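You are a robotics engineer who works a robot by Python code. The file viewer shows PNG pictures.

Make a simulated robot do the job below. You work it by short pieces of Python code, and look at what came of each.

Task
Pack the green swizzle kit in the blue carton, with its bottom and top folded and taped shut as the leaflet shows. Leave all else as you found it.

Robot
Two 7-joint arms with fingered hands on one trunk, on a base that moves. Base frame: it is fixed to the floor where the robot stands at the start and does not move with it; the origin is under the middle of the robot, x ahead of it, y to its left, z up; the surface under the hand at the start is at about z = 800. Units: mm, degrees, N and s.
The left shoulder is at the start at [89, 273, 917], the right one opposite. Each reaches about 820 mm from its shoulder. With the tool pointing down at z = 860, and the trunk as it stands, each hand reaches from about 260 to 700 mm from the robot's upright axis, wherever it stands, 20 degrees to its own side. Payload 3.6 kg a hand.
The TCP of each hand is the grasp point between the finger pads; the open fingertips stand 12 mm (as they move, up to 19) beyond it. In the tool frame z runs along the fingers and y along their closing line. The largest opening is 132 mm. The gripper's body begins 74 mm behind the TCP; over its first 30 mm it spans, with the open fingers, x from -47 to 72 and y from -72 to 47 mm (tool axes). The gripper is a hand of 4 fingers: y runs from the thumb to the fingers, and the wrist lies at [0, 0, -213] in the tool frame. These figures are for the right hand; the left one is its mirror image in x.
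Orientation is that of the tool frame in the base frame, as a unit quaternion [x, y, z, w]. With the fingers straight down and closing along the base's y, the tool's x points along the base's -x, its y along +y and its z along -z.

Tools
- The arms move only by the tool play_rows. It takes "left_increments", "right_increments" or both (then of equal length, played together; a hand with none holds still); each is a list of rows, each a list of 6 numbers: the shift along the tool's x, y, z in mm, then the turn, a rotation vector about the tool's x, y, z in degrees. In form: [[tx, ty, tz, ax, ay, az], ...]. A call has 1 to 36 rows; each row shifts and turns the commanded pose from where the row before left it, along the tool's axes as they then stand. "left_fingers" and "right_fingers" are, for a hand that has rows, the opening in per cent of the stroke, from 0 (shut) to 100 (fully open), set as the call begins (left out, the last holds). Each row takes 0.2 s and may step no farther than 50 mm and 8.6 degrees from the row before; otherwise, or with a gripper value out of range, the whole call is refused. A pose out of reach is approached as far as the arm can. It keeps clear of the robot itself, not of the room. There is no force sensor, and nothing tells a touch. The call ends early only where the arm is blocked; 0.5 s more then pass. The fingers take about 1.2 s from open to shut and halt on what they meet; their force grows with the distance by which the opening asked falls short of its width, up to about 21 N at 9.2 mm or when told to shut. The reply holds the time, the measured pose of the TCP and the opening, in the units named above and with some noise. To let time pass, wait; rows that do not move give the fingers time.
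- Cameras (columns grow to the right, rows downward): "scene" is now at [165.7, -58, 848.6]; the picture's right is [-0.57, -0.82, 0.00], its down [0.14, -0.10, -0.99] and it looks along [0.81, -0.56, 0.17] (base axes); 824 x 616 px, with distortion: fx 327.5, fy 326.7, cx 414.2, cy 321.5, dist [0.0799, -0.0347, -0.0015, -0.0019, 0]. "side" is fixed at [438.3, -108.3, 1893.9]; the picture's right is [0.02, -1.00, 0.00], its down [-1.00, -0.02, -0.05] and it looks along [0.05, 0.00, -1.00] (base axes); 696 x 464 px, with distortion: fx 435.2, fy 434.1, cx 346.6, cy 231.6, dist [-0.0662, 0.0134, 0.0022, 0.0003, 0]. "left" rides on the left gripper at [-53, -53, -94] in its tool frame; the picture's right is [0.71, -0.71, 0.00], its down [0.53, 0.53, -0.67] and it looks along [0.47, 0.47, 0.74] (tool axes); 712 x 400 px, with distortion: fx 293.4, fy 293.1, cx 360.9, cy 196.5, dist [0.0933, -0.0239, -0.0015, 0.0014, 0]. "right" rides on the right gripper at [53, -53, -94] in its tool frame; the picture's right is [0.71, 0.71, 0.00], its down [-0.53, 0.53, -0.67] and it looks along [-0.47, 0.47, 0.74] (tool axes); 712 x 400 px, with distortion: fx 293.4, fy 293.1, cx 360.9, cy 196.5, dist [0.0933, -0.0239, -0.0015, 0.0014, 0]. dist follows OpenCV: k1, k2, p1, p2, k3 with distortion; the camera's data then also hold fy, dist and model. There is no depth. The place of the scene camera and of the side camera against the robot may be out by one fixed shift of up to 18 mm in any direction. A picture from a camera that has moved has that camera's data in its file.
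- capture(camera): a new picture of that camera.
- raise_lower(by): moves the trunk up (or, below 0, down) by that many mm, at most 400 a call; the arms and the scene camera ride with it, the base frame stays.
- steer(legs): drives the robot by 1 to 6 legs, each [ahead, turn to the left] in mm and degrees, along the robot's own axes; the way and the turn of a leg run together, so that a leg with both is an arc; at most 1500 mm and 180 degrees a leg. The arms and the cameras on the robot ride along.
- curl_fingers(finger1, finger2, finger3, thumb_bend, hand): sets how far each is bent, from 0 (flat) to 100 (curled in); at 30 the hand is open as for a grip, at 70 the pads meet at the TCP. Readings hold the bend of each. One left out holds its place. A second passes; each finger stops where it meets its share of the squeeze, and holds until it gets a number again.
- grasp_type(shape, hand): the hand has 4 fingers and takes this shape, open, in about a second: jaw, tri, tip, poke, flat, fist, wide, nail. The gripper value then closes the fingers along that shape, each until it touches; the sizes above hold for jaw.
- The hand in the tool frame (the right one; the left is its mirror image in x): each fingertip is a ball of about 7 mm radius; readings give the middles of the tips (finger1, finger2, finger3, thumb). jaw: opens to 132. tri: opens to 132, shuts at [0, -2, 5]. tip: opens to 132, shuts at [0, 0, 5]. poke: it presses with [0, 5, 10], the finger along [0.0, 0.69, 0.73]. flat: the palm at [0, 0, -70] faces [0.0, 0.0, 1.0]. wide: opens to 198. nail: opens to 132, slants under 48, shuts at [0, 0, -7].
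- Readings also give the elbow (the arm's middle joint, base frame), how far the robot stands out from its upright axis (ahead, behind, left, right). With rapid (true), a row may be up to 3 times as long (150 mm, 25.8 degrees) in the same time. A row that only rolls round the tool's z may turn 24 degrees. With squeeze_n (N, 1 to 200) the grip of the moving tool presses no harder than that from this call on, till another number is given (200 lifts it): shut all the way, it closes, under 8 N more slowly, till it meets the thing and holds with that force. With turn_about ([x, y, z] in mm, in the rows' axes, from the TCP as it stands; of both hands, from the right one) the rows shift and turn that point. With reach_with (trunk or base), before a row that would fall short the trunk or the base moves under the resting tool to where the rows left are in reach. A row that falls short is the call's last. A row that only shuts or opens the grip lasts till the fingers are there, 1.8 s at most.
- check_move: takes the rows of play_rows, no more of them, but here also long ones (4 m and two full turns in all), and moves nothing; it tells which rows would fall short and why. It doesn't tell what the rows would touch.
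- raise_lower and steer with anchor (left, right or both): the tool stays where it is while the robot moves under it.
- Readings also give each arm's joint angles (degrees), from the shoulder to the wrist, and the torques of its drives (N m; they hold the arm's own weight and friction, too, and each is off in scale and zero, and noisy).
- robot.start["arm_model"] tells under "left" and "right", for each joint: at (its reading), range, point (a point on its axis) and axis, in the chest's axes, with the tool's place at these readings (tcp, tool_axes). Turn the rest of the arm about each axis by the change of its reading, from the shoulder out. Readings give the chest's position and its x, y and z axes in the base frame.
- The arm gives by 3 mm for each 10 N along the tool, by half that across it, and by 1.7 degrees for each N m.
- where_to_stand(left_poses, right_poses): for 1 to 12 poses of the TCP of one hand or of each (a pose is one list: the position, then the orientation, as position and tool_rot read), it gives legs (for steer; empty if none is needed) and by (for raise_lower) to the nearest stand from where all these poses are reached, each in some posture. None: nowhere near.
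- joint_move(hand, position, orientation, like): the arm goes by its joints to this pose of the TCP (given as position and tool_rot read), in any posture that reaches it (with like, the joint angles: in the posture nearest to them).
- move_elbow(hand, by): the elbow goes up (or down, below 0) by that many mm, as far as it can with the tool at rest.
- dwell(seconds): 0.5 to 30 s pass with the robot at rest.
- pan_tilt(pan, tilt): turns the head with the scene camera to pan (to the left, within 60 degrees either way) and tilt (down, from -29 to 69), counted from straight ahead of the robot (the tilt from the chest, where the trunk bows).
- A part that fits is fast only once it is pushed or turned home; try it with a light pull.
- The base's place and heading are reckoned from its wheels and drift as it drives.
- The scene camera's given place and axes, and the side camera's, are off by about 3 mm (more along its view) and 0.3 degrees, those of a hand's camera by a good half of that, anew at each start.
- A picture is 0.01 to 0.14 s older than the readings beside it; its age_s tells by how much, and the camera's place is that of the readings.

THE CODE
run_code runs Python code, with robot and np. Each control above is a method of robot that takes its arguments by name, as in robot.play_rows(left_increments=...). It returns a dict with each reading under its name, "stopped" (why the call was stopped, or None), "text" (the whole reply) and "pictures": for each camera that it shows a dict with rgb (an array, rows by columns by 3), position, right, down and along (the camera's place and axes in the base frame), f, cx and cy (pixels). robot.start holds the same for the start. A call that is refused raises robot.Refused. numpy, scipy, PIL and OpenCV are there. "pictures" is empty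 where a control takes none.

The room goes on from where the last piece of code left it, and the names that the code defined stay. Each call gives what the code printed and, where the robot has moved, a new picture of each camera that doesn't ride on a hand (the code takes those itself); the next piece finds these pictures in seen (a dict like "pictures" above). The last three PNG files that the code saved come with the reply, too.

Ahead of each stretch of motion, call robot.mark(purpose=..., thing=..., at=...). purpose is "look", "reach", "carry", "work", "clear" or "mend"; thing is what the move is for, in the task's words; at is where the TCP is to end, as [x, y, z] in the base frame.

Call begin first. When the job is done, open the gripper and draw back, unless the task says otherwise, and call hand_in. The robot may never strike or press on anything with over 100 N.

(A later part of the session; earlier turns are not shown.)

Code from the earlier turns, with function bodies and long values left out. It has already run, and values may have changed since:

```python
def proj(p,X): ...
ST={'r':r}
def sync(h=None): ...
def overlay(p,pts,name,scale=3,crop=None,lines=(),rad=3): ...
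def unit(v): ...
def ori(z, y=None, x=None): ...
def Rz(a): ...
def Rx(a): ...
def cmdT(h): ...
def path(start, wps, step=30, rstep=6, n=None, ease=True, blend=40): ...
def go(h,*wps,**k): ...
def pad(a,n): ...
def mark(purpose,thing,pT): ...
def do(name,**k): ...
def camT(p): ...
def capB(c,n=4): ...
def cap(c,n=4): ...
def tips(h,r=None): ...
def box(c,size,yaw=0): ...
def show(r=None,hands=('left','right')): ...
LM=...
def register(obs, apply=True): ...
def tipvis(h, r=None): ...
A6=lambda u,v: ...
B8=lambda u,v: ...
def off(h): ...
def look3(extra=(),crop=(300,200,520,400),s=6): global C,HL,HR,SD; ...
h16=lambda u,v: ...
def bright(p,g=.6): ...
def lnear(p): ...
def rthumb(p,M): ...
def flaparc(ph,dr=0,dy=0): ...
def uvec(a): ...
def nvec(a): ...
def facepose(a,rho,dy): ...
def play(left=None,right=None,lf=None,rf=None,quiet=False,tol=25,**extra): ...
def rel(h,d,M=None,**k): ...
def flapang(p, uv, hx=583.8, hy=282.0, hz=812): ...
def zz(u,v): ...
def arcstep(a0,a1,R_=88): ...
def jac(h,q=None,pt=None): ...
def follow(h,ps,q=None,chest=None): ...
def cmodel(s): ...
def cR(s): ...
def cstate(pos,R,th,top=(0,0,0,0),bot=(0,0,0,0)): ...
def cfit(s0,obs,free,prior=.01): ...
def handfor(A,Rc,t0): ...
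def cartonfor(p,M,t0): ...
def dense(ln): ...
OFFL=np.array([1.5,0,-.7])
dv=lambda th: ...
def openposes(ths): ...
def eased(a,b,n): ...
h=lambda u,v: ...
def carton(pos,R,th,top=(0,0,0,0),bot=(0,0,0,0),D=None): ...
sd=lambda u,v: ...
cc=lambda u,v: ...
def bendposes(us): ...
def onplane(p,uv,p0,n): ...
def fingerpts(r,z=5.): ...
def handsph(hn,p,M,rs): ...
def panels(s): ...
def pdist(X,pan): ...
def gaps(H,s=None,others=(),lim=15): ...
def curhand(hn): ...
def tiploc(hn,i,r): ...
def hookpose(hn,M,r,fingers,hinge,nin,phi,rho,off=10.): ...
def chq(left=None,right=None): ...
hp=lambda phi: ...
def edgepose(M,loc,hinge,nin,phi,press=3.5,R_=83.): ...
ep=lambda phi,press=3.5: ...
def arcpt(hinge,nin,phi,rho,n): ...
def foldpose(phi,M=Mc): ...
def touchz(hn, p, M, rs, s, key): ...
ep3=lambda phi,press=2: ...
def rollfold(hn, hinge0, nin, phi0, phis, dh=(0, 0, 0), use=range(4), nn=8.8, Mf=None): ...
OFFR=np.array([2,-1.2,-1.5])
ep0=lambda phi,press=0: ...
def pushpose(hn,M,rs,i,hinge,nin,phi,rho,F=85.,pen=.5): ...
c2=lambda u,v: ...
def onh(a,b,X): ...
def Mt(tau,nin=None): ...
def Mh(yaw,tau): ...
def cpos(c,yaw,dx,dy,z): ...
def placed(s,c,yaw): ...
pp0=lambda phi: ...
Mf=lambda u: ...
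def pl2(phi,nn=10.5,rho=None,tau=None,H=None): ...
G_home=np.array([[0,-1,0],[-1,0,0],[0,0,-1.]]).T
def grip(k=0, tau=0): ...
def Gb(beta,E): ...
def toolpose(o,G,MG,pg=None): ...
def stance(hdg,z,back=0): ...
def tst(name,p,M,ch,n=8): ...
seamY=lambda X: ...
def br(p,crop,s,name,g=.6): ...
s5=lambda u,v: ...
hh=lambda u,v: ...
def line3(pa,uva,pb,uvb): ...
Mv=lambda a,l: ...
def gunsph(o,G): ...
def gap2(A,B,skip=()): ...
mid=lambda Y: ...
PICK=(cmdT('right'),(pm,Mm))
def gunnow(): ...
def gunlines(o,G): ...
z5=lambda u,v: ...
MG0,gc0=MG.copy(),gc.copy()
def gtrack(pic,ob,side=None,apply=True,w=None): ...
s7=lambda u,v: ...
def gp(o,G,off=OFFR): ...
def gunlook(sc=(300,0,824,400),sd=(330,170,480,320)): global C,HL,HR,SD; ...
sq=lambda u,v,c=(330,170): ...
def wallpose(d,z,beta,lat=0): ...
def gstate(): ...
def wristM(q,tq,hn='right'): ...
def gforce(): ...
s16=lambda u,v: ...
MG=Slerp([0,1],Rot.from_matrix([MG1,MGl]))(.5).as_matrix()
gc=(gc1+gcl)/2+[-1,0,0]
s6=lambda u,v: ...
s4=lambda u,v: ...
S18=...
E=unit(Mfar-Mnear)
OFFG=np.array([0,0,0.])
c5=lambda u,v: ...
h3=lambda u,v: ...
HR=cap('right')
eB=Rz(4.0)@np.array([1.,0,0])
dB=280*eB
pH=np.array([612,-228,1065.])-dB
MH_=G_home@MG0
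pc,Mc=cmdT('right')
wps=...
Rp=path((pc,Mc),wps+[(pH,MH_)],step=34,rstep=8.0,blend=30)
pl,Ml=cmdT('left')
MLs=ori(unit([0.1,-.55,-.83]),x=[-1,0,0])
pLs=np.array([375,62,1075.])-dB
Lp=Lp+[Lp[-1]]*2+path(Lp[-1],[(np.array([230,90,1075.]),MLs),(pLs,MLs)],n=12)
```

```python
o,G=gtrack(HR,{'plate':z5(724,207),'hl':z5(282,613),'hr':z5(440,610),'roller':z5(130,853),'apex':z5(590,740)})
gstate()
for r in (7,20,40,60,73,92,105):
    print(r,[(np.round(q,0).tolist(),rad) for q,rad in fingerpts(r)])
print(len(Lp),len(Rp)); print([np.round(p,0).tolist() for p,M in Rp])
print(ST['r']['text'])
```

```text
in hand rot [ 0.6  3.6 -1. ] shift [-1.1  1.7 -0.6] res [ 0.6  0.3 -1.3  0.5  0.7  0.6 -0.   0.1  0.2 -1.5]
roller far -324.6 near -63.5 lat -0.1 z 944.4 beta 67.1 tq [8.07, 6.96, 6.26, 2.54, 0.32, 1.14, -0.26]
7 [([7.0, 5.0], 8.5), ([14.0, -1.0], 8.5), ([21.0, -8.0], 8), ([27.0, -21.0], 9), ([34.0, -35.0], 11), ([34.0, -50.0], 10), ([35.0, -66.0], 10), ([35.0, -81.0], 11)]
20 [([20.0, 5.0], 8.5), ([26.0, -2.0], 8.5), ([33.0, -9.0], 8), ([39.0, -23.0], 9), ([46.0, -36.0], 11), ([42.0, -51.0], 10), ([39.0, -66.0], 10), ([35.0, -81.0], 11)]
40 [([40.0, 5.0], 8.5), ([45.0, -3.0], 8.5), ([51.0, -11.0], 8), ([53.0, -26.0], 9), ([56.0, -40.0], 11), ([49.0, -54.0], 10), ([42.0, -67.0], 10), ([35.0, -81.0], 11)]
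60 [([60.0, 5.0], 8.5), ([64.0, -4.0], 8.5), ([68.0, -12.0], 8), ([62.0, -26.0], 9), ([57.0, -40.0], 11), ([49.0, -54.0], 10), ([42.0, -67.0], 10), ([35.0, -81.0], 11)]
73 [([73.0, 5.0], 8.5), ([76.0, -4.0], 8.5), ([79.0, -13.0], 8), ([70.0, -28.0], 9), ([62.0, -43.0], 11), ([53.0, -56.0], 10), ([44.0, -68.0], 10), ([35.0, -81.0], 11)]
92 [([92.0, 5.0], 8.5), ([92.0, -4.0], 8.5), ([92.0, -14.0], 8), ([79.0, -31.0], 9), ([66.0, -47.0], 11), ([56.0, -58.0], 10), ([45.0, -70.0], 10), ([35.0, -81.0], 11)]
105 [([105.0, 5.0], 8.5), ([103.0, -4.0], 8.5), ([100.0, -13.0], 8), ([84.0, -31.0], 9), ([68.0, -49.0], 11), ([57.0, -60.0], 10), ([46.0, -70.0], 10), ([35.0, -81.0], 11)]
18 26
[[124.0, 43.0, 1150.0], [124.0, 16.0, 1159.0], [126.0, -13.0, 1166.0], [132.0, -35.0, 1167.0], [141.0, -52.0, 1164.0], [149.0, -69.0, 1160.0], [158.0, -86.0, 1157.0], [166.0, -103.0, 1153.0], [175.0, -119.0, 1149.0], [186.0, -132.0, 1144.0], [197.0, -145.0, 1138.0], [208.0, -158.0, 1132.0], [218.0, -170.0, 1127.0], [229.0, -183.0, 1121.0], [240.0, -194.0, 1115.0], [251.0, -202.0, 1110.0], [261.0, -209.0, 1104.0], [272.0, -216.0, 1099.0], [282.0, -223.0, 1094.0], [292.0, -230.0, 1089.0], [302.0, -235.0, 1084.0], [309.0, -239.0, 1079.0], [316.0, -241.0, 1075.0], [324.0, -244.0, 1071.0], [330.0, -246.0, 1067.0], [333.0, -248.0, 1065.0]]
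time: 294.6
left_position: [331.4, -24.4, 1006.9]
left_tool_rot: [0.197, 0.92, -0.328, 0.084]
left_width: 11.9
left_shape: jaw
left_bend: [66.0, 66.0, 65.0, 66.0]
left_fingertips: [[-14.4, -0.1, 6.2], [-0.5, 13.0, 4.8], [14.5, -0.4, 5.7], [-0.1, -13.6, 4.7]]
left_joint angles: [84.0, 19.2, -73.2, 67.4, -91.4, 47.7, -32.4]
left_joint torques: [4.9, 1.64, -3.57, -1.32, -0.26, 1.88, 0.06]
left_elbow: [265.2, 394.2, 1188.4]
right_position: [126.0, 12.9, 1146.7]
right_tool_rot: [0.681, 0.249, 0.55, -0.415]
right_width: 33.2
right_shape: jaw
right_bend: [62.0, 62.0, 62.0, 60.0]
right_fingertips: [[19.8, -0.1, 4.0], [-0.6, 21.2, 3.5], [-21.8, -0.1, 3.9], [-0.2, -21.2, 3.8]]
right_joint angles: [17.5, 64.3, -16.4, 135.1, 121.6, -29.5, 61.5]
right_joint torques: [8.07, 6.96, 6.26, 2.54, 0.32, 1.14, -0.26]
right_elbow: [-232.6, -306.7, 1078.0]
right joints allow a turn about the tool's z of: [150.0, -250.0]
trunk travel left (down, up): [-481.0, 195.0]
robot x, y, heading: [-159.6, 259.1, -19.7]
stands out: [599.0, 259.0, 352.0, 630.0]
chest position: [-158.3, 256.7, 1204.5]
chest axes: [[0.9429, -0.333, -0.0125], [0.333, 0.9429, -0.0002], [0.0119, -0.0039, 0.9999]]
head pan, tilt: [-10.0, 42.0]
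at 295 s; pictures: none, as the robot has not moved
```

```python
p0,M0_=cmdT('right')
wps=[(p0+[-8,-12,45],Rp[0][1]),(Rp[3][0]+[-5,-25,55],Rp[3][1]),(Rp[9][0]+[0,-15,25],Rp[9][1]),(Rp[16][0]+[0,0,5],Rp[16][1]),Rp[-1]]
Rp2=path((p0,M0_),wps,step=34,rstep=6.8)
print(len(Rp2))
Lq=pad(Lp,len(Rp2))
fo=follow('right',Rp2)
for i,((p,M),(pl,Ml)) in enumerate(zip(Rp2,Lq)):
    G=M@MG.T;o=p-G@gc
    print(i,p.round(0),o.round(0),gaps(gunsph(o,G),S18,[handsph('left',pl,Ml,14)],40),fo[i][0].round(0),round(fo[i][1],1))
print(chq(left=Lp,right=Rp2))
print([np.round(p,0).tolist() for p,M in Lp])
```

```text
31
0 [ 121.   52. 1158.] [196.  40. 957.] {} [ 18.  66. -15. 135. 123. -30.  62.] 0.0
1 [ 119.   39. 1180.] [202.  23. 982.] {'t0': (39.9, 'blade'), 't2': (38.9, 'blade'), 'W3': (36.6, 'blade'), 't3': (37.7, 'blade')} [ 18.  68.  -9. 136. 125. -33.  62.] 0.0
2 [ 119.   16. 1198.] [ 217.   -6. 1008.] {'W0': (27.9, 'roller'), 't0': (28.2, 'roller'), 'W3': (25.3, 'roller'), 't3': (26.9, 'roller')} [ 16.  69.  -2. 134. 130. -38.  58.] 0.0
3 [ 122.  -14. 1208.] [ 239.  -44. 1030.] {'W0': (28.5, 'roller'), 't0': (28.4, 'roller'), 'W3': (27.7, 'roller'), 't3': (30.6, 'roller')} [ 12.  70.   7. 131. 133. -46.  52.] 0.0
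4 [ 127.  -43. 1215.] [ 261.  -80. 1052.] {} [ 11.  69.  13. 127. 135. -54.  45.] 0.0
5 [ 133.  -64. 1216.] [ 283. -106. 1068.] {} [ 11.  69.  15. 123. 135. -60.  39.] 0.0
6 [ 140.  -79. 1210.] [ 305. -124. 1080.] {} [ 12.  68.  16. 120. 134. -65.  32.] 0.0
7 [ 149.  -91. 1203.] [ 327. -138. 1092.] {} [ 14.  68.  16. 117. 133. -70.  26.] 0.0
8 [ 157. -104. 1195.] [ 346. -150. 1104.] {} [ 15.  67.  15. 114. 131. -74.  19.] 0.0
9 [ 165. -116. 1188.] [ 363. -160. 1118.] {} [ 16.  67.  15. 111. 129. -77.  13.] 0.0
10 [ 173. -129. 1180.] [ 379. -170. 1132.] {} [ 17.  67.  15. 109. 127. -81.   6.] 0.0
11 [ 182. -140. 1173.] [ 392. -176. 1145.] {} [ 18.  67.  14. 106. 125. -84.  -1.] 0.0
12 [ 190. -150. 1166.] [ 404. -176. 1157.] {} [ 21.  67.  13. 103. 123. -87.  -8.] 0.0
13 [ 199. -159. 1158.] [ 414. -171. 1166.] {} [ 23.  67.  11. 100. 121. -90. -15.] 0.0
14 [ 209. -166. 1151.] [ 422. -163. 1174.] {} [ 26.  67.   8.  97. 119. -93. -22.] 0.0
15 [ 218. -174. 1144.] [ 429. -154. 1180.] {} [ 29.  67.   6.  94. 116. -96. -29.] 0.0
16 [ 227. -181. 1136.] [ 433. -145. 1185.] {} [ 32.  66.   4.  92. 113. -98. -36.] 0.0
17 [ 236. -189. 1129.] [ 436. -135. 1189.] {} [  34.   66.    2.   89.  110. -100.  -43.] 0.0
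18 [ 246. -196. 1122.] [ 436. -125. 1190.] {} [  36.   66.   -0.   88.  107. -101.  -50.] 0.0
19 [ 255. -204. 1115.] [ 435. -115. 1190.] {} [  38.   66.   -2.   86.  104. -102.  -57.] 0.0
20 [ 263. -210. 1109.] [ 432. -102. 1186.] {} [  41.   65.   -5.   83.  101. -104.  -64.] 0.0
21 [ 271. -214. 1103.] [ 427.  -87. 1178.] {} [  44.   65.   -8.   81.   98. -106.  -70.] 0.0
22 [ 278. -218. 1099.] [ 421.  -73. 1167.] {} [  48.   64.  -11.   78.   95. -108.  -77.] 0.0
23 [ 286. -222. 1094.] [ 413.  -60. 1155.] {} [  51.   63.  -15.   75.   92. -110.  -84.] 0.0
24 [ 293. -226. 1089.] [ 403.  -49. 1141.] {} [  54.   62.  -18.   72.   89. -111.  -91.] 0.0
25 [ 301. -230. 1085.] [ 392.  -41. 1126.] {} [  56.   62.  -21.   70.   85. -112.  -97.] 0.0
26 [ 308. -234. 1080.] [ 381.  -35. 1111.] {} [  58.   61.  -24.   69.   82. -112. -104.] 0.0
27 [ 316. -238. 1075.] [ 369.  -31. 1094.] {} [  60.   60.  -27.   67.   79. -112. -110.] 0.0
28 [ 323. -243. 1071.] [ 356.  -30. 1076.] {} [  62.   60.  -30.   67.   76. -111. -116.] 0.0
29 [ 330. -246. 1067.] [ 346.  -32. 1061.] {} [  63.   59.  -32.   66.   73. -111. -121.] 0.0
30 [ 333. -248. 1065.] [ 341.  -33. 1053.] {'W0': (33.6, 'plate'), 't0': (33.6, 'plate'), 't3': (37.1, 'plate')} [  63.   59.  -33.   66.   72. -110. -124.] 0.1
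every row is in reach
[[324.0, 108.0, 1003.0], [324.0, 108.0, 1018.0], [324.0, 108.0, 1034.0], [324.0, 108.0, 1041.0], [324.0, 108.0, 1041.0], [324.0, 108.0, 1041.0], [316.0, 106.0, 1044.0], [297.0, 103.0, 1051.0], [276.0, 99.0, 1058.0], [254.0, 94.0, 1066.0], [233.0, 89.0, 1071.0], [211.0, 83.0, 1074.0], [189.0, 75.0, 1075.0], [167.0, 68.0, 1075.0], [145.0, 60.0, 1075.0], [123.0, 52.0, 1075.0], [104.0, 46.0, 1075.0], [96.0, 42.0, 1075.0]]
at 295 s; pictures: scene, side
```

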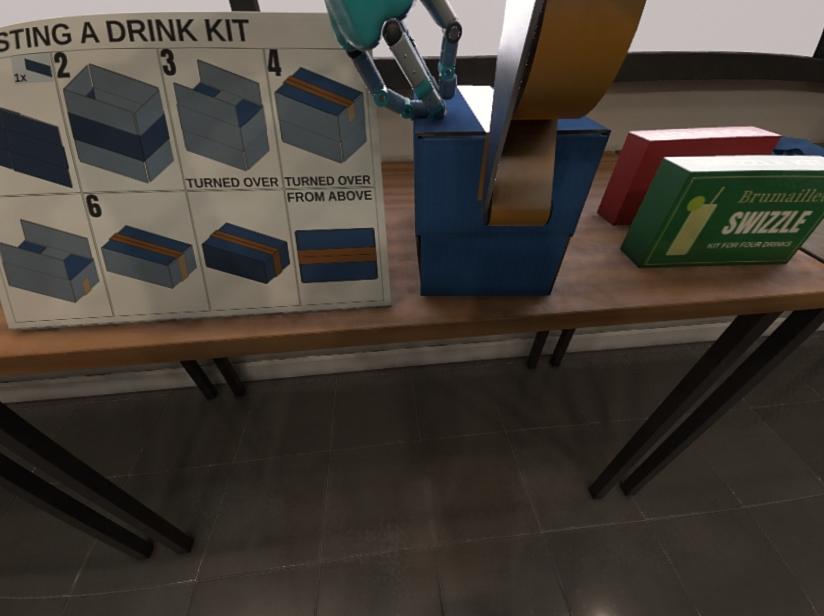

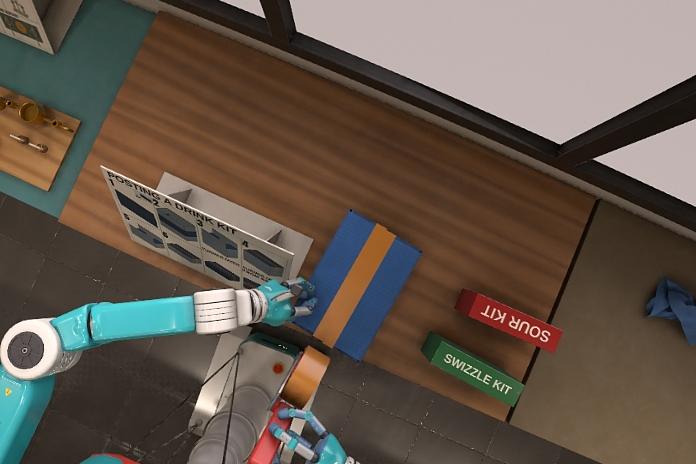

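```python
mark('carry','tape gun',[638,-229,829])
r=play(left=Lp,right=Rp2)
C=cap('scene');SD=cap('side')
br(C,(360,40,660,320),4,'c.png',.7)
```

```text
t 302.3 stopped None []
left T [  96.2   41.6 1073.3] x [-0.99, -0.06, -0.08] y [-0.0, 0.83, -0.55] z [0.1, -0.55, -0.83] w 11.9 jaw [66.0, 66.0, 65.0, 66.0]
   err [ 0.6 -0.9 -1.7] [-0.  -0.   0.1] q [95.9, 20.4, -73.7, 106.0, -98.4, 56.3, 16.4] elb [  96.7  448.1 1259.2] leaf 313 tq [11.44, 3.21, 5.59, -0.85, -0.26, -0.34, 0.05]
right T [ 331.4 -247.2 1063.9] x [-0.63, -0.78, -0.01] y [-0.78, 0.63, 0.01] z [0.0, 0.01, -1.0] w 33.2 jaw [63.0, 62.0, 62.0, 60.0]
   err [-1.3  0.3 -1.1] [ 0.4 -0.3 -0.1] q [67.1, 64.6, -44.9, 68.6, 82.2, -103.7, -120.9] elb [  55.9 -318.6 1212.6] leaf 421 tq [14.69, 7.42, 6.01, 1.07, 0.29, 0.12, -0.04]
chest [-234.   167.8 1204.5] heading 4.0
at 302 s; pictures: scene, side, c.png
```

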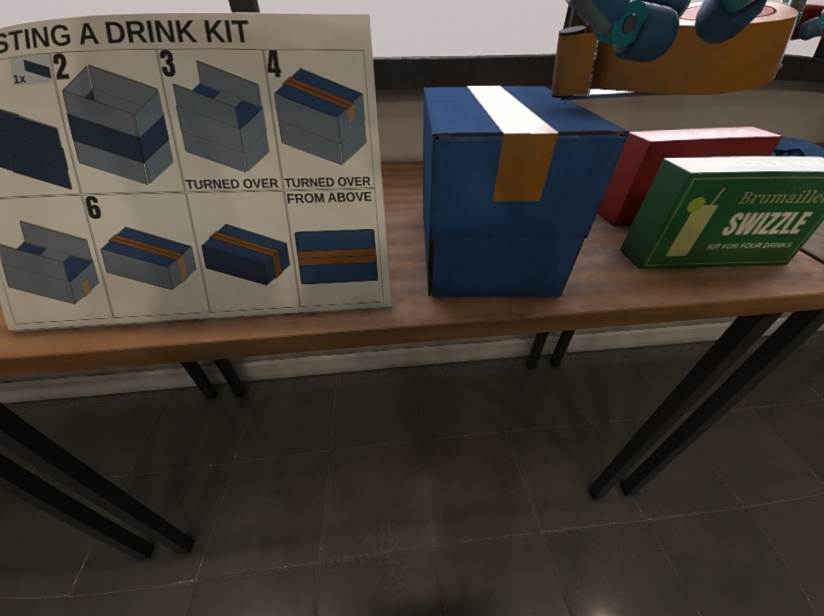

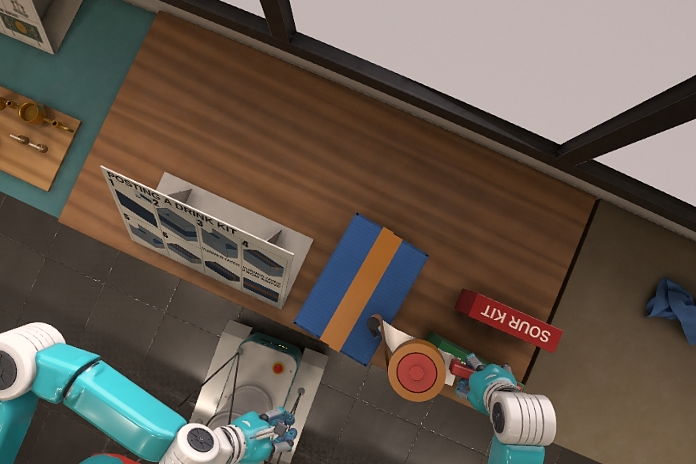

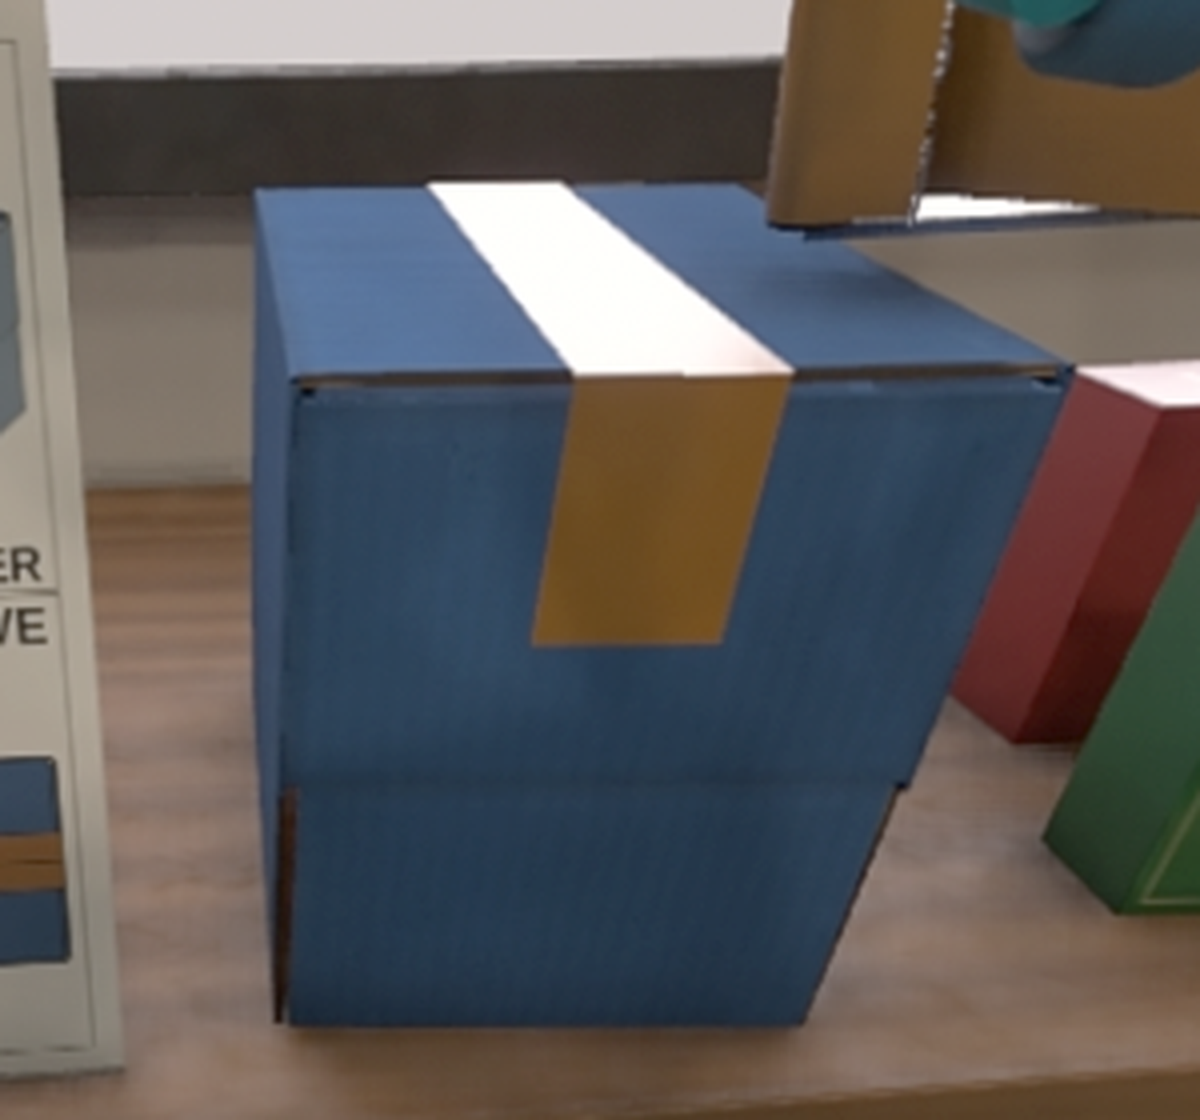

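```python
r=do('steer',legs=[[280,0]]);sync();show()
CB=capB('scene');SD=cap('side');C=cap('scene')
print(LM)
overlay(C,list(LM.values()) if isinstance(LM,dict) else LM,'c.png',1.6)
overlay(SD,np.r_[tips('right'),tips('left')],'a.png',4,(250,120,600,400),lines=gunlines(*gunnow()))
```

```text
t 304.9 stopped None []
left T [ 376.9   59.2 1071.5] x [-1.0, -0.05, -0.08] y [0.0, 0.83, -0.55] z [0.1, -0.55, -0.83] w 11.9 jaw [66.0, 66.0, 65.0, 66.0]
   err [0. 0. 0.] [0. 0. 0.] q [95.9, 20.4, -73.6, 105.9, -98.3, 56.3, 16.4] elb [ 377.6  462.8 1259.5] leaf 95 tq [11.12, 3.29, 5.61, -0.92, -0.21, -0.34, 0.07]
right T [ 610.4 -229.7 1063.6] x [-0.63, -0.77, -0.01] y [-0.77, 0.63, 0.01] z [-0.0, 0.01, -1.0] w 33.2 jaw [63.0, 62.0, 62.0, 60.0]
   err [0. 0. 0.] [0. 0. 0.] q [67.1, 64.6, -45.0, 68.6, 82.2, -103.9, -120.9] elb [ 335.2 -301.7 1213.3] leaf 411 tq [14.79, 8.01, 6.22, 1.22, 0.29, 0.12, -0.07]
chest [  45.4  187.8 1205.2] heading 3.9
{'hub': (602, -126.5, 856), 'roller': (652, -15, 857), 'cnr': (471, 34, 812), 'cfr': (739, 35, 812), 'redFLb': (476, -225, 800), 'redNLb': (423, -225, 800), 'redNLt': (423, -225, 930), 'redFLt': (476, -225, 930), 'redNRt': (423, -435, 930), 'redFRt': (476, -435, 930), 'grFLb': (348.3, -196.7, 800), 'grNLb': (295, -193, 800), 'grFLt': (348.3, -196.7, 930), 'grNLt': (295, -193, 930), 'leafTR': (396.5, 163.5, 1066), 'cnl': (470, 455, 806), 'cfl': (737, 457, 806), 'footFR': (437, 162.5, 804), 'slotn': (555, 292.5, 812)}
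at 305 s; pictures: scene, side, c.png, a.png
```

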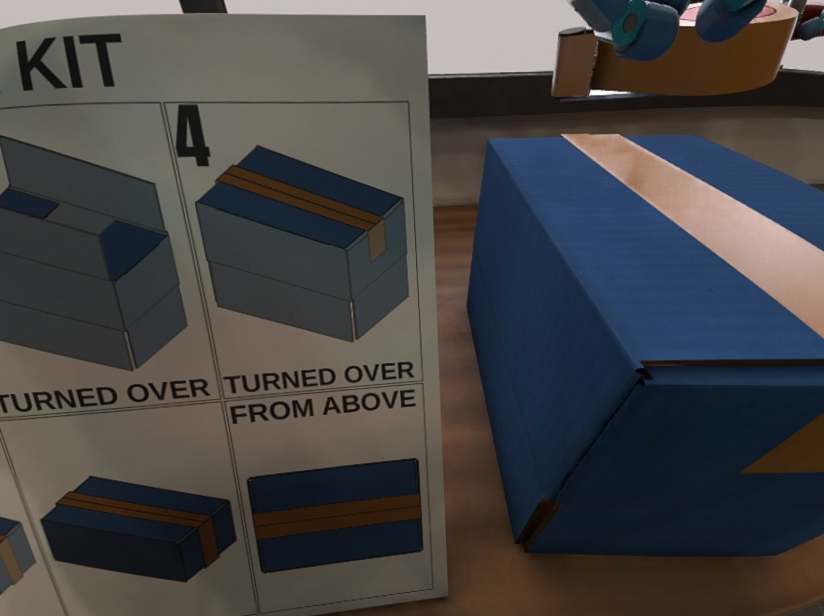

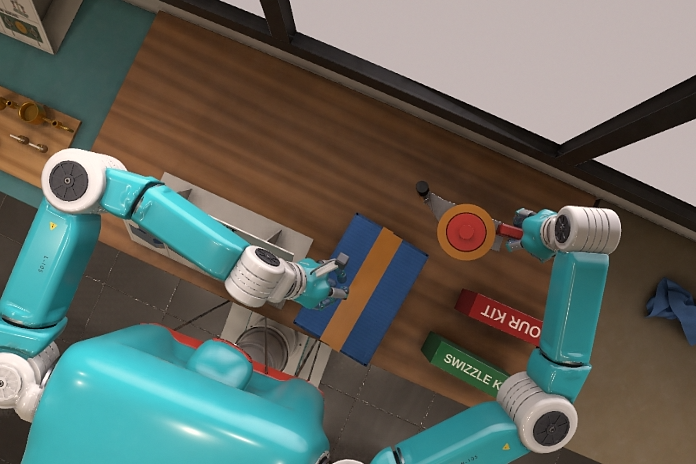

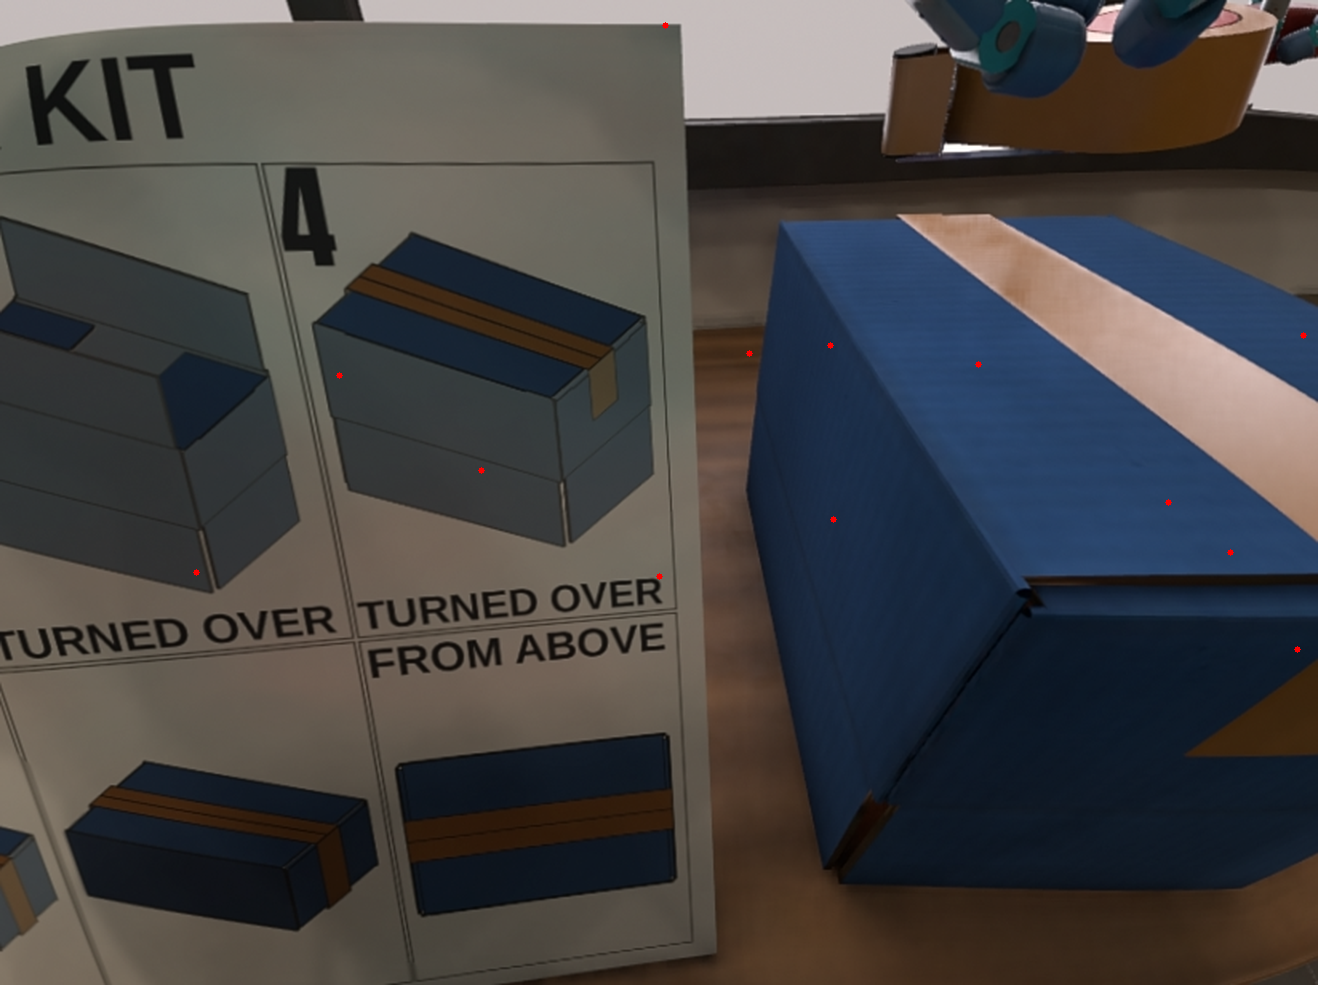

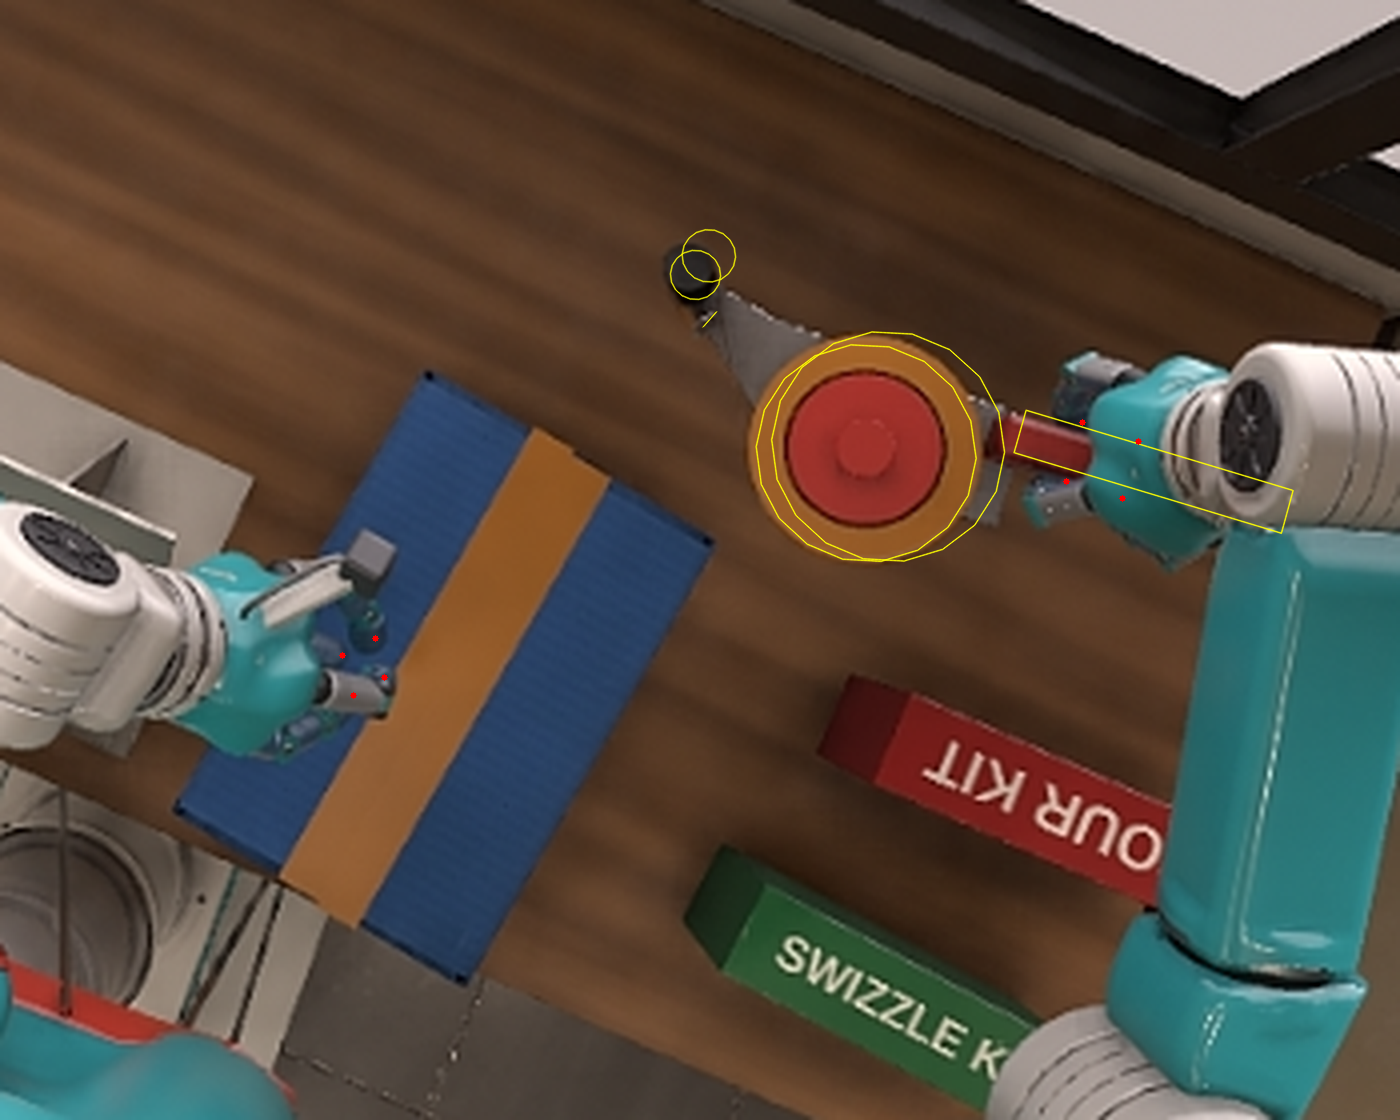

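```python
HLB=capB('left');HRB=capB('right');HL=camT(HLB);HR=camT(HRB)
L2={k:v for k,v in LM.items() if k[:2] in('re','gr','le','fo')}
overlay(HL,list(L2.values()),'a.png',2,rad=2);overlay(HR,list(L2.values()),'b.png',2,rad=2)
for nm,p in (('HL',HL),('HR',HR),('C',C)):
    print(nm,p['position'].round(0),{k:(proj(p,np.array(v,float))[0]*2).round(0).tolist() for k,v in L2.items()})
overlay(SD,np.r_[tipvis('left'),tipvis('right')],'c.png',7,(320,200,560,330),rad=2)
```

```text
HL [ 422.   69. 1184.] {'redFLb': [756.0, -240.0], 'redNLb': [818.0, -143.0], 'redNLt': [981.0, -353.0], 'redFLt': [900.0, -516.0], 'redNRt': [-20000.0, -20000.0], 'redFRt': [-20000.0, -20000.0], 'grFLb': [863.0, 8.0], 'grNLb': [907.0, 80.0], 'grFLt': [1029.0, -110.0], 'grNLt': [1080.0, 2.0], 'leafTR': [290.0, 728.0], 'footFR': [376.0, 358.0]}
HR [ 618. -305. 1156.] {'redFLb': [970.0, 73.0], 'redNLb': [1068.0, 81.0], 'redNLt': [1215.0, 181.0], 'redFLt': [1074.0, 171.0], 'redNRt': [-20000.0, -20000.0], 'redFRt': [-20000.0, -20000.0], 'grFLb': [1172.0, 146.0], 'grNLb': [1260.0, 159.0], 'grFLt': [1350.0, 262.0], 'grNLt': [1471.0, 279.0], 'leafTR': [993.0, 860.0], 'footFR': [855.0, 513.0]}
C [ 207.  184. 1067.] {'redFLb': [1459.0, 627.0], 'redNLb': [1538.0, 690.0], 'redNLt': [1738.0, 474.0], 'redFLt': [1629.0, 418.0], 'redNRt': [-20000.0, -20000.0], 'redFRt': [1852.0, 430.0], 'grFLb': [1620.0, 811.0], 'grNLb': [1720.0, 918.0], 'grFLt': [1848.0, 588.0], 'grNLt': [-20000.0, -20000.0], 'leafTR': [831.0, 30.0], 'footFR': [824.0, 719.0]}
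at 305 s; pictures: a.png, b.png, c.png
```

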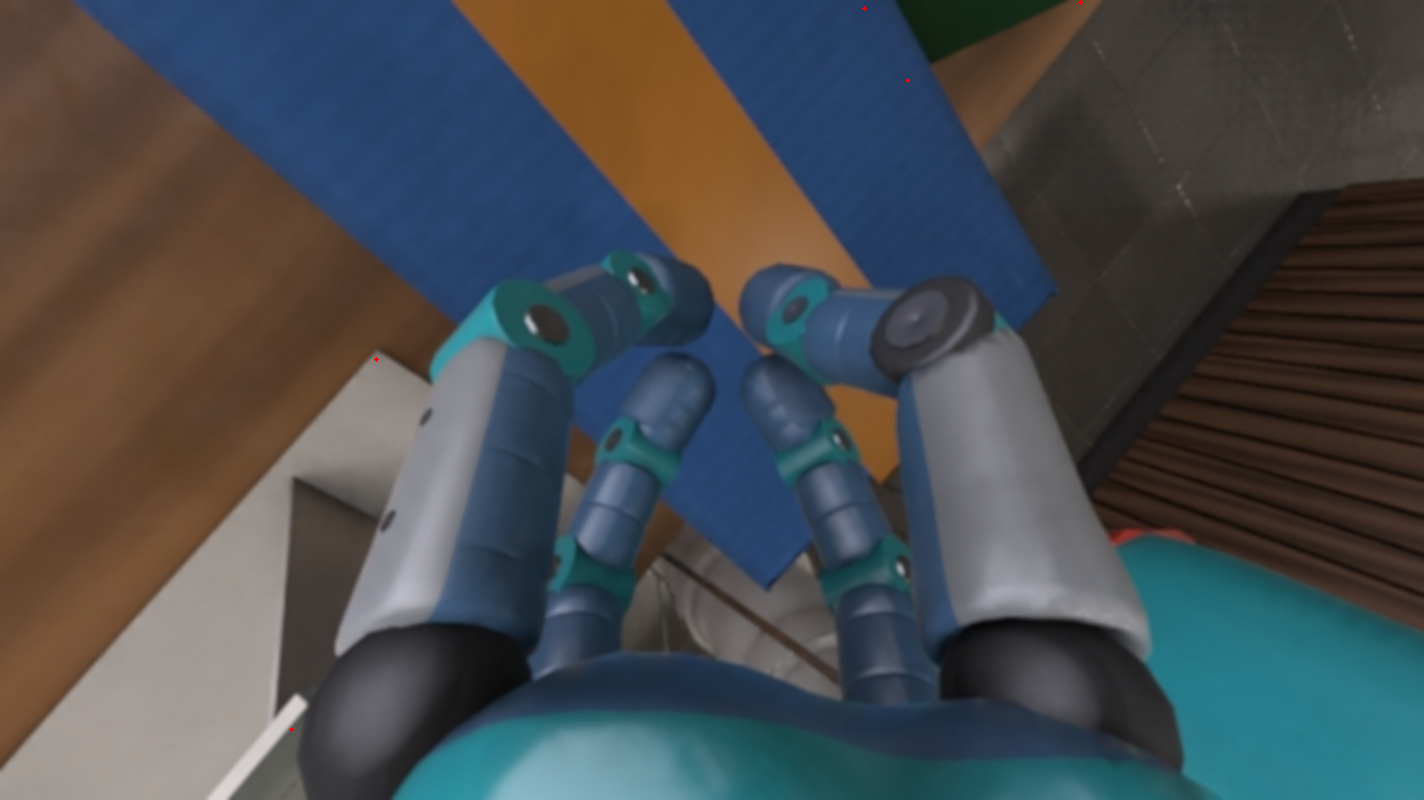

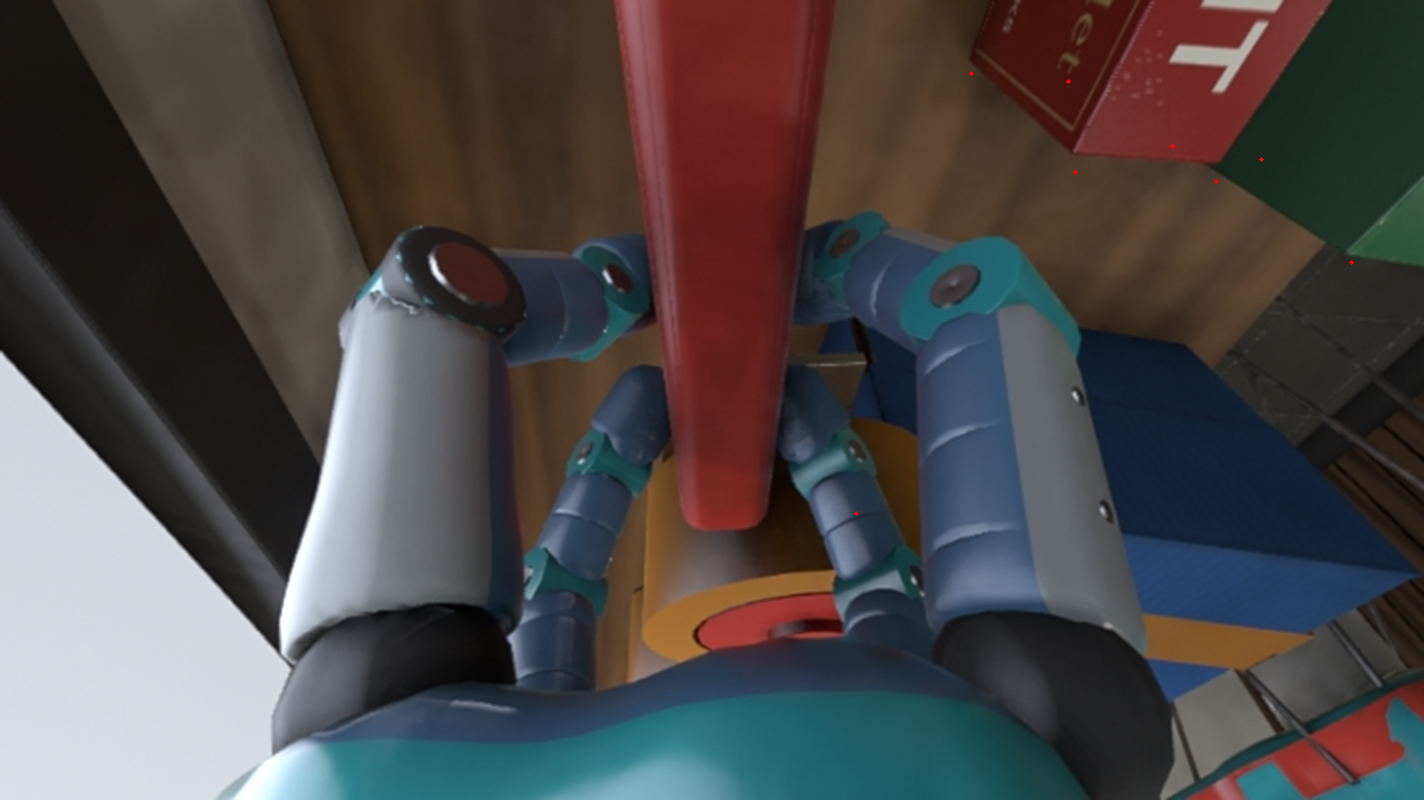

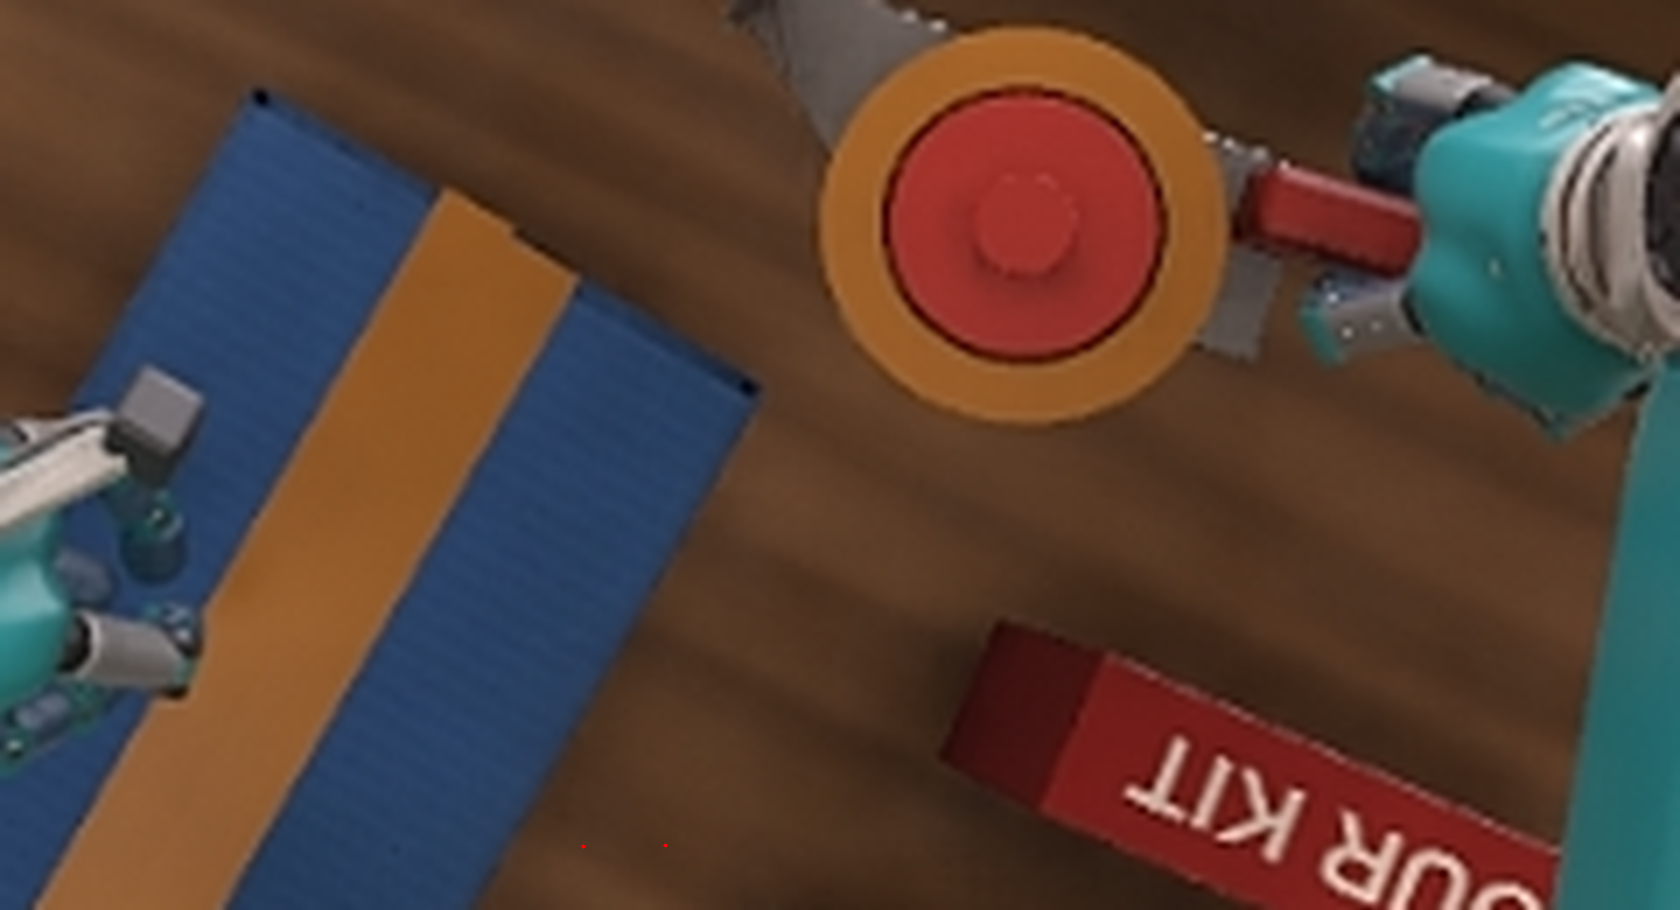

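```python
obs=[(HLB,LM['footFR'],np.array([378,349])/2),(HLB,LM['leafTR'],np.array([305,700])/2),(HRB,LM['redFLb'],np.array([971,59])/2),(HRB,LM['redFLt'],np.array([1074,153])/2),(HRB,LM['redNLt'],np.array([1218,163])/2),(CB,LM['leafTR'],np.array([425,15.]))]
register(obs);show()
HR=cap('right');br(HR,(290,150,490,350),5,'b.png',.6)
SD=cap('side');overlay(SD,tips('right'),'a.png',5,(330,150,600,320),lines=gunlines(*gunnow()))
```

```text
reg [-9.45, 1.85, -23.56] rms 1.17 [ 0.7  0.2 -0.9  0.1 -0.8  1.1  0.5  1.6  0.3  1.4  2.9  0.2]
t 304.9 stopped None []
left T [ 375.1   64.8 1071.5] x [-1.0, -0.05, -0.08] y [0.01, 0.83, -0.55] z [0.1, -0.55, -0.83] w 11.9 jaw [66.0, 66.0, 65.0, 66.0]
   err [0. 0. 0.] [0. 0. 0.] q [95.9, 20.4, -73.6, 105.9, -98.3, 56.3, 16.4] elb [ 376.9  468.3 1259.5] leaf 92 tq [11.12, 3.29, 5.61, -0.92, -0.21, -0.34, 0.07]
right T [ 607.8 -224.8 1063.6] x [-0.63, -0.77, -0.01] y [-0.77, 0.63, 0.01] z [-0.0, 0.01, -1.0] w 33.2 jaw [63.0, 62.0, 62.0, 60.0]
   err [0. 0. 0.] [0. 0. 0.] q [67.1, 64.6, -45.0, 68.6, 82.2, -103.9, -120.9] elb [ 332.4 -296.1 1213.3] leaf 408 tq [14.79, 8.01, 6.22, 1.22, 0.29, 0.12, -0.07]
chest [  44.   194.2 1205.2] heading 3.8
at 305 s; pictures: b.png, a.png
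```

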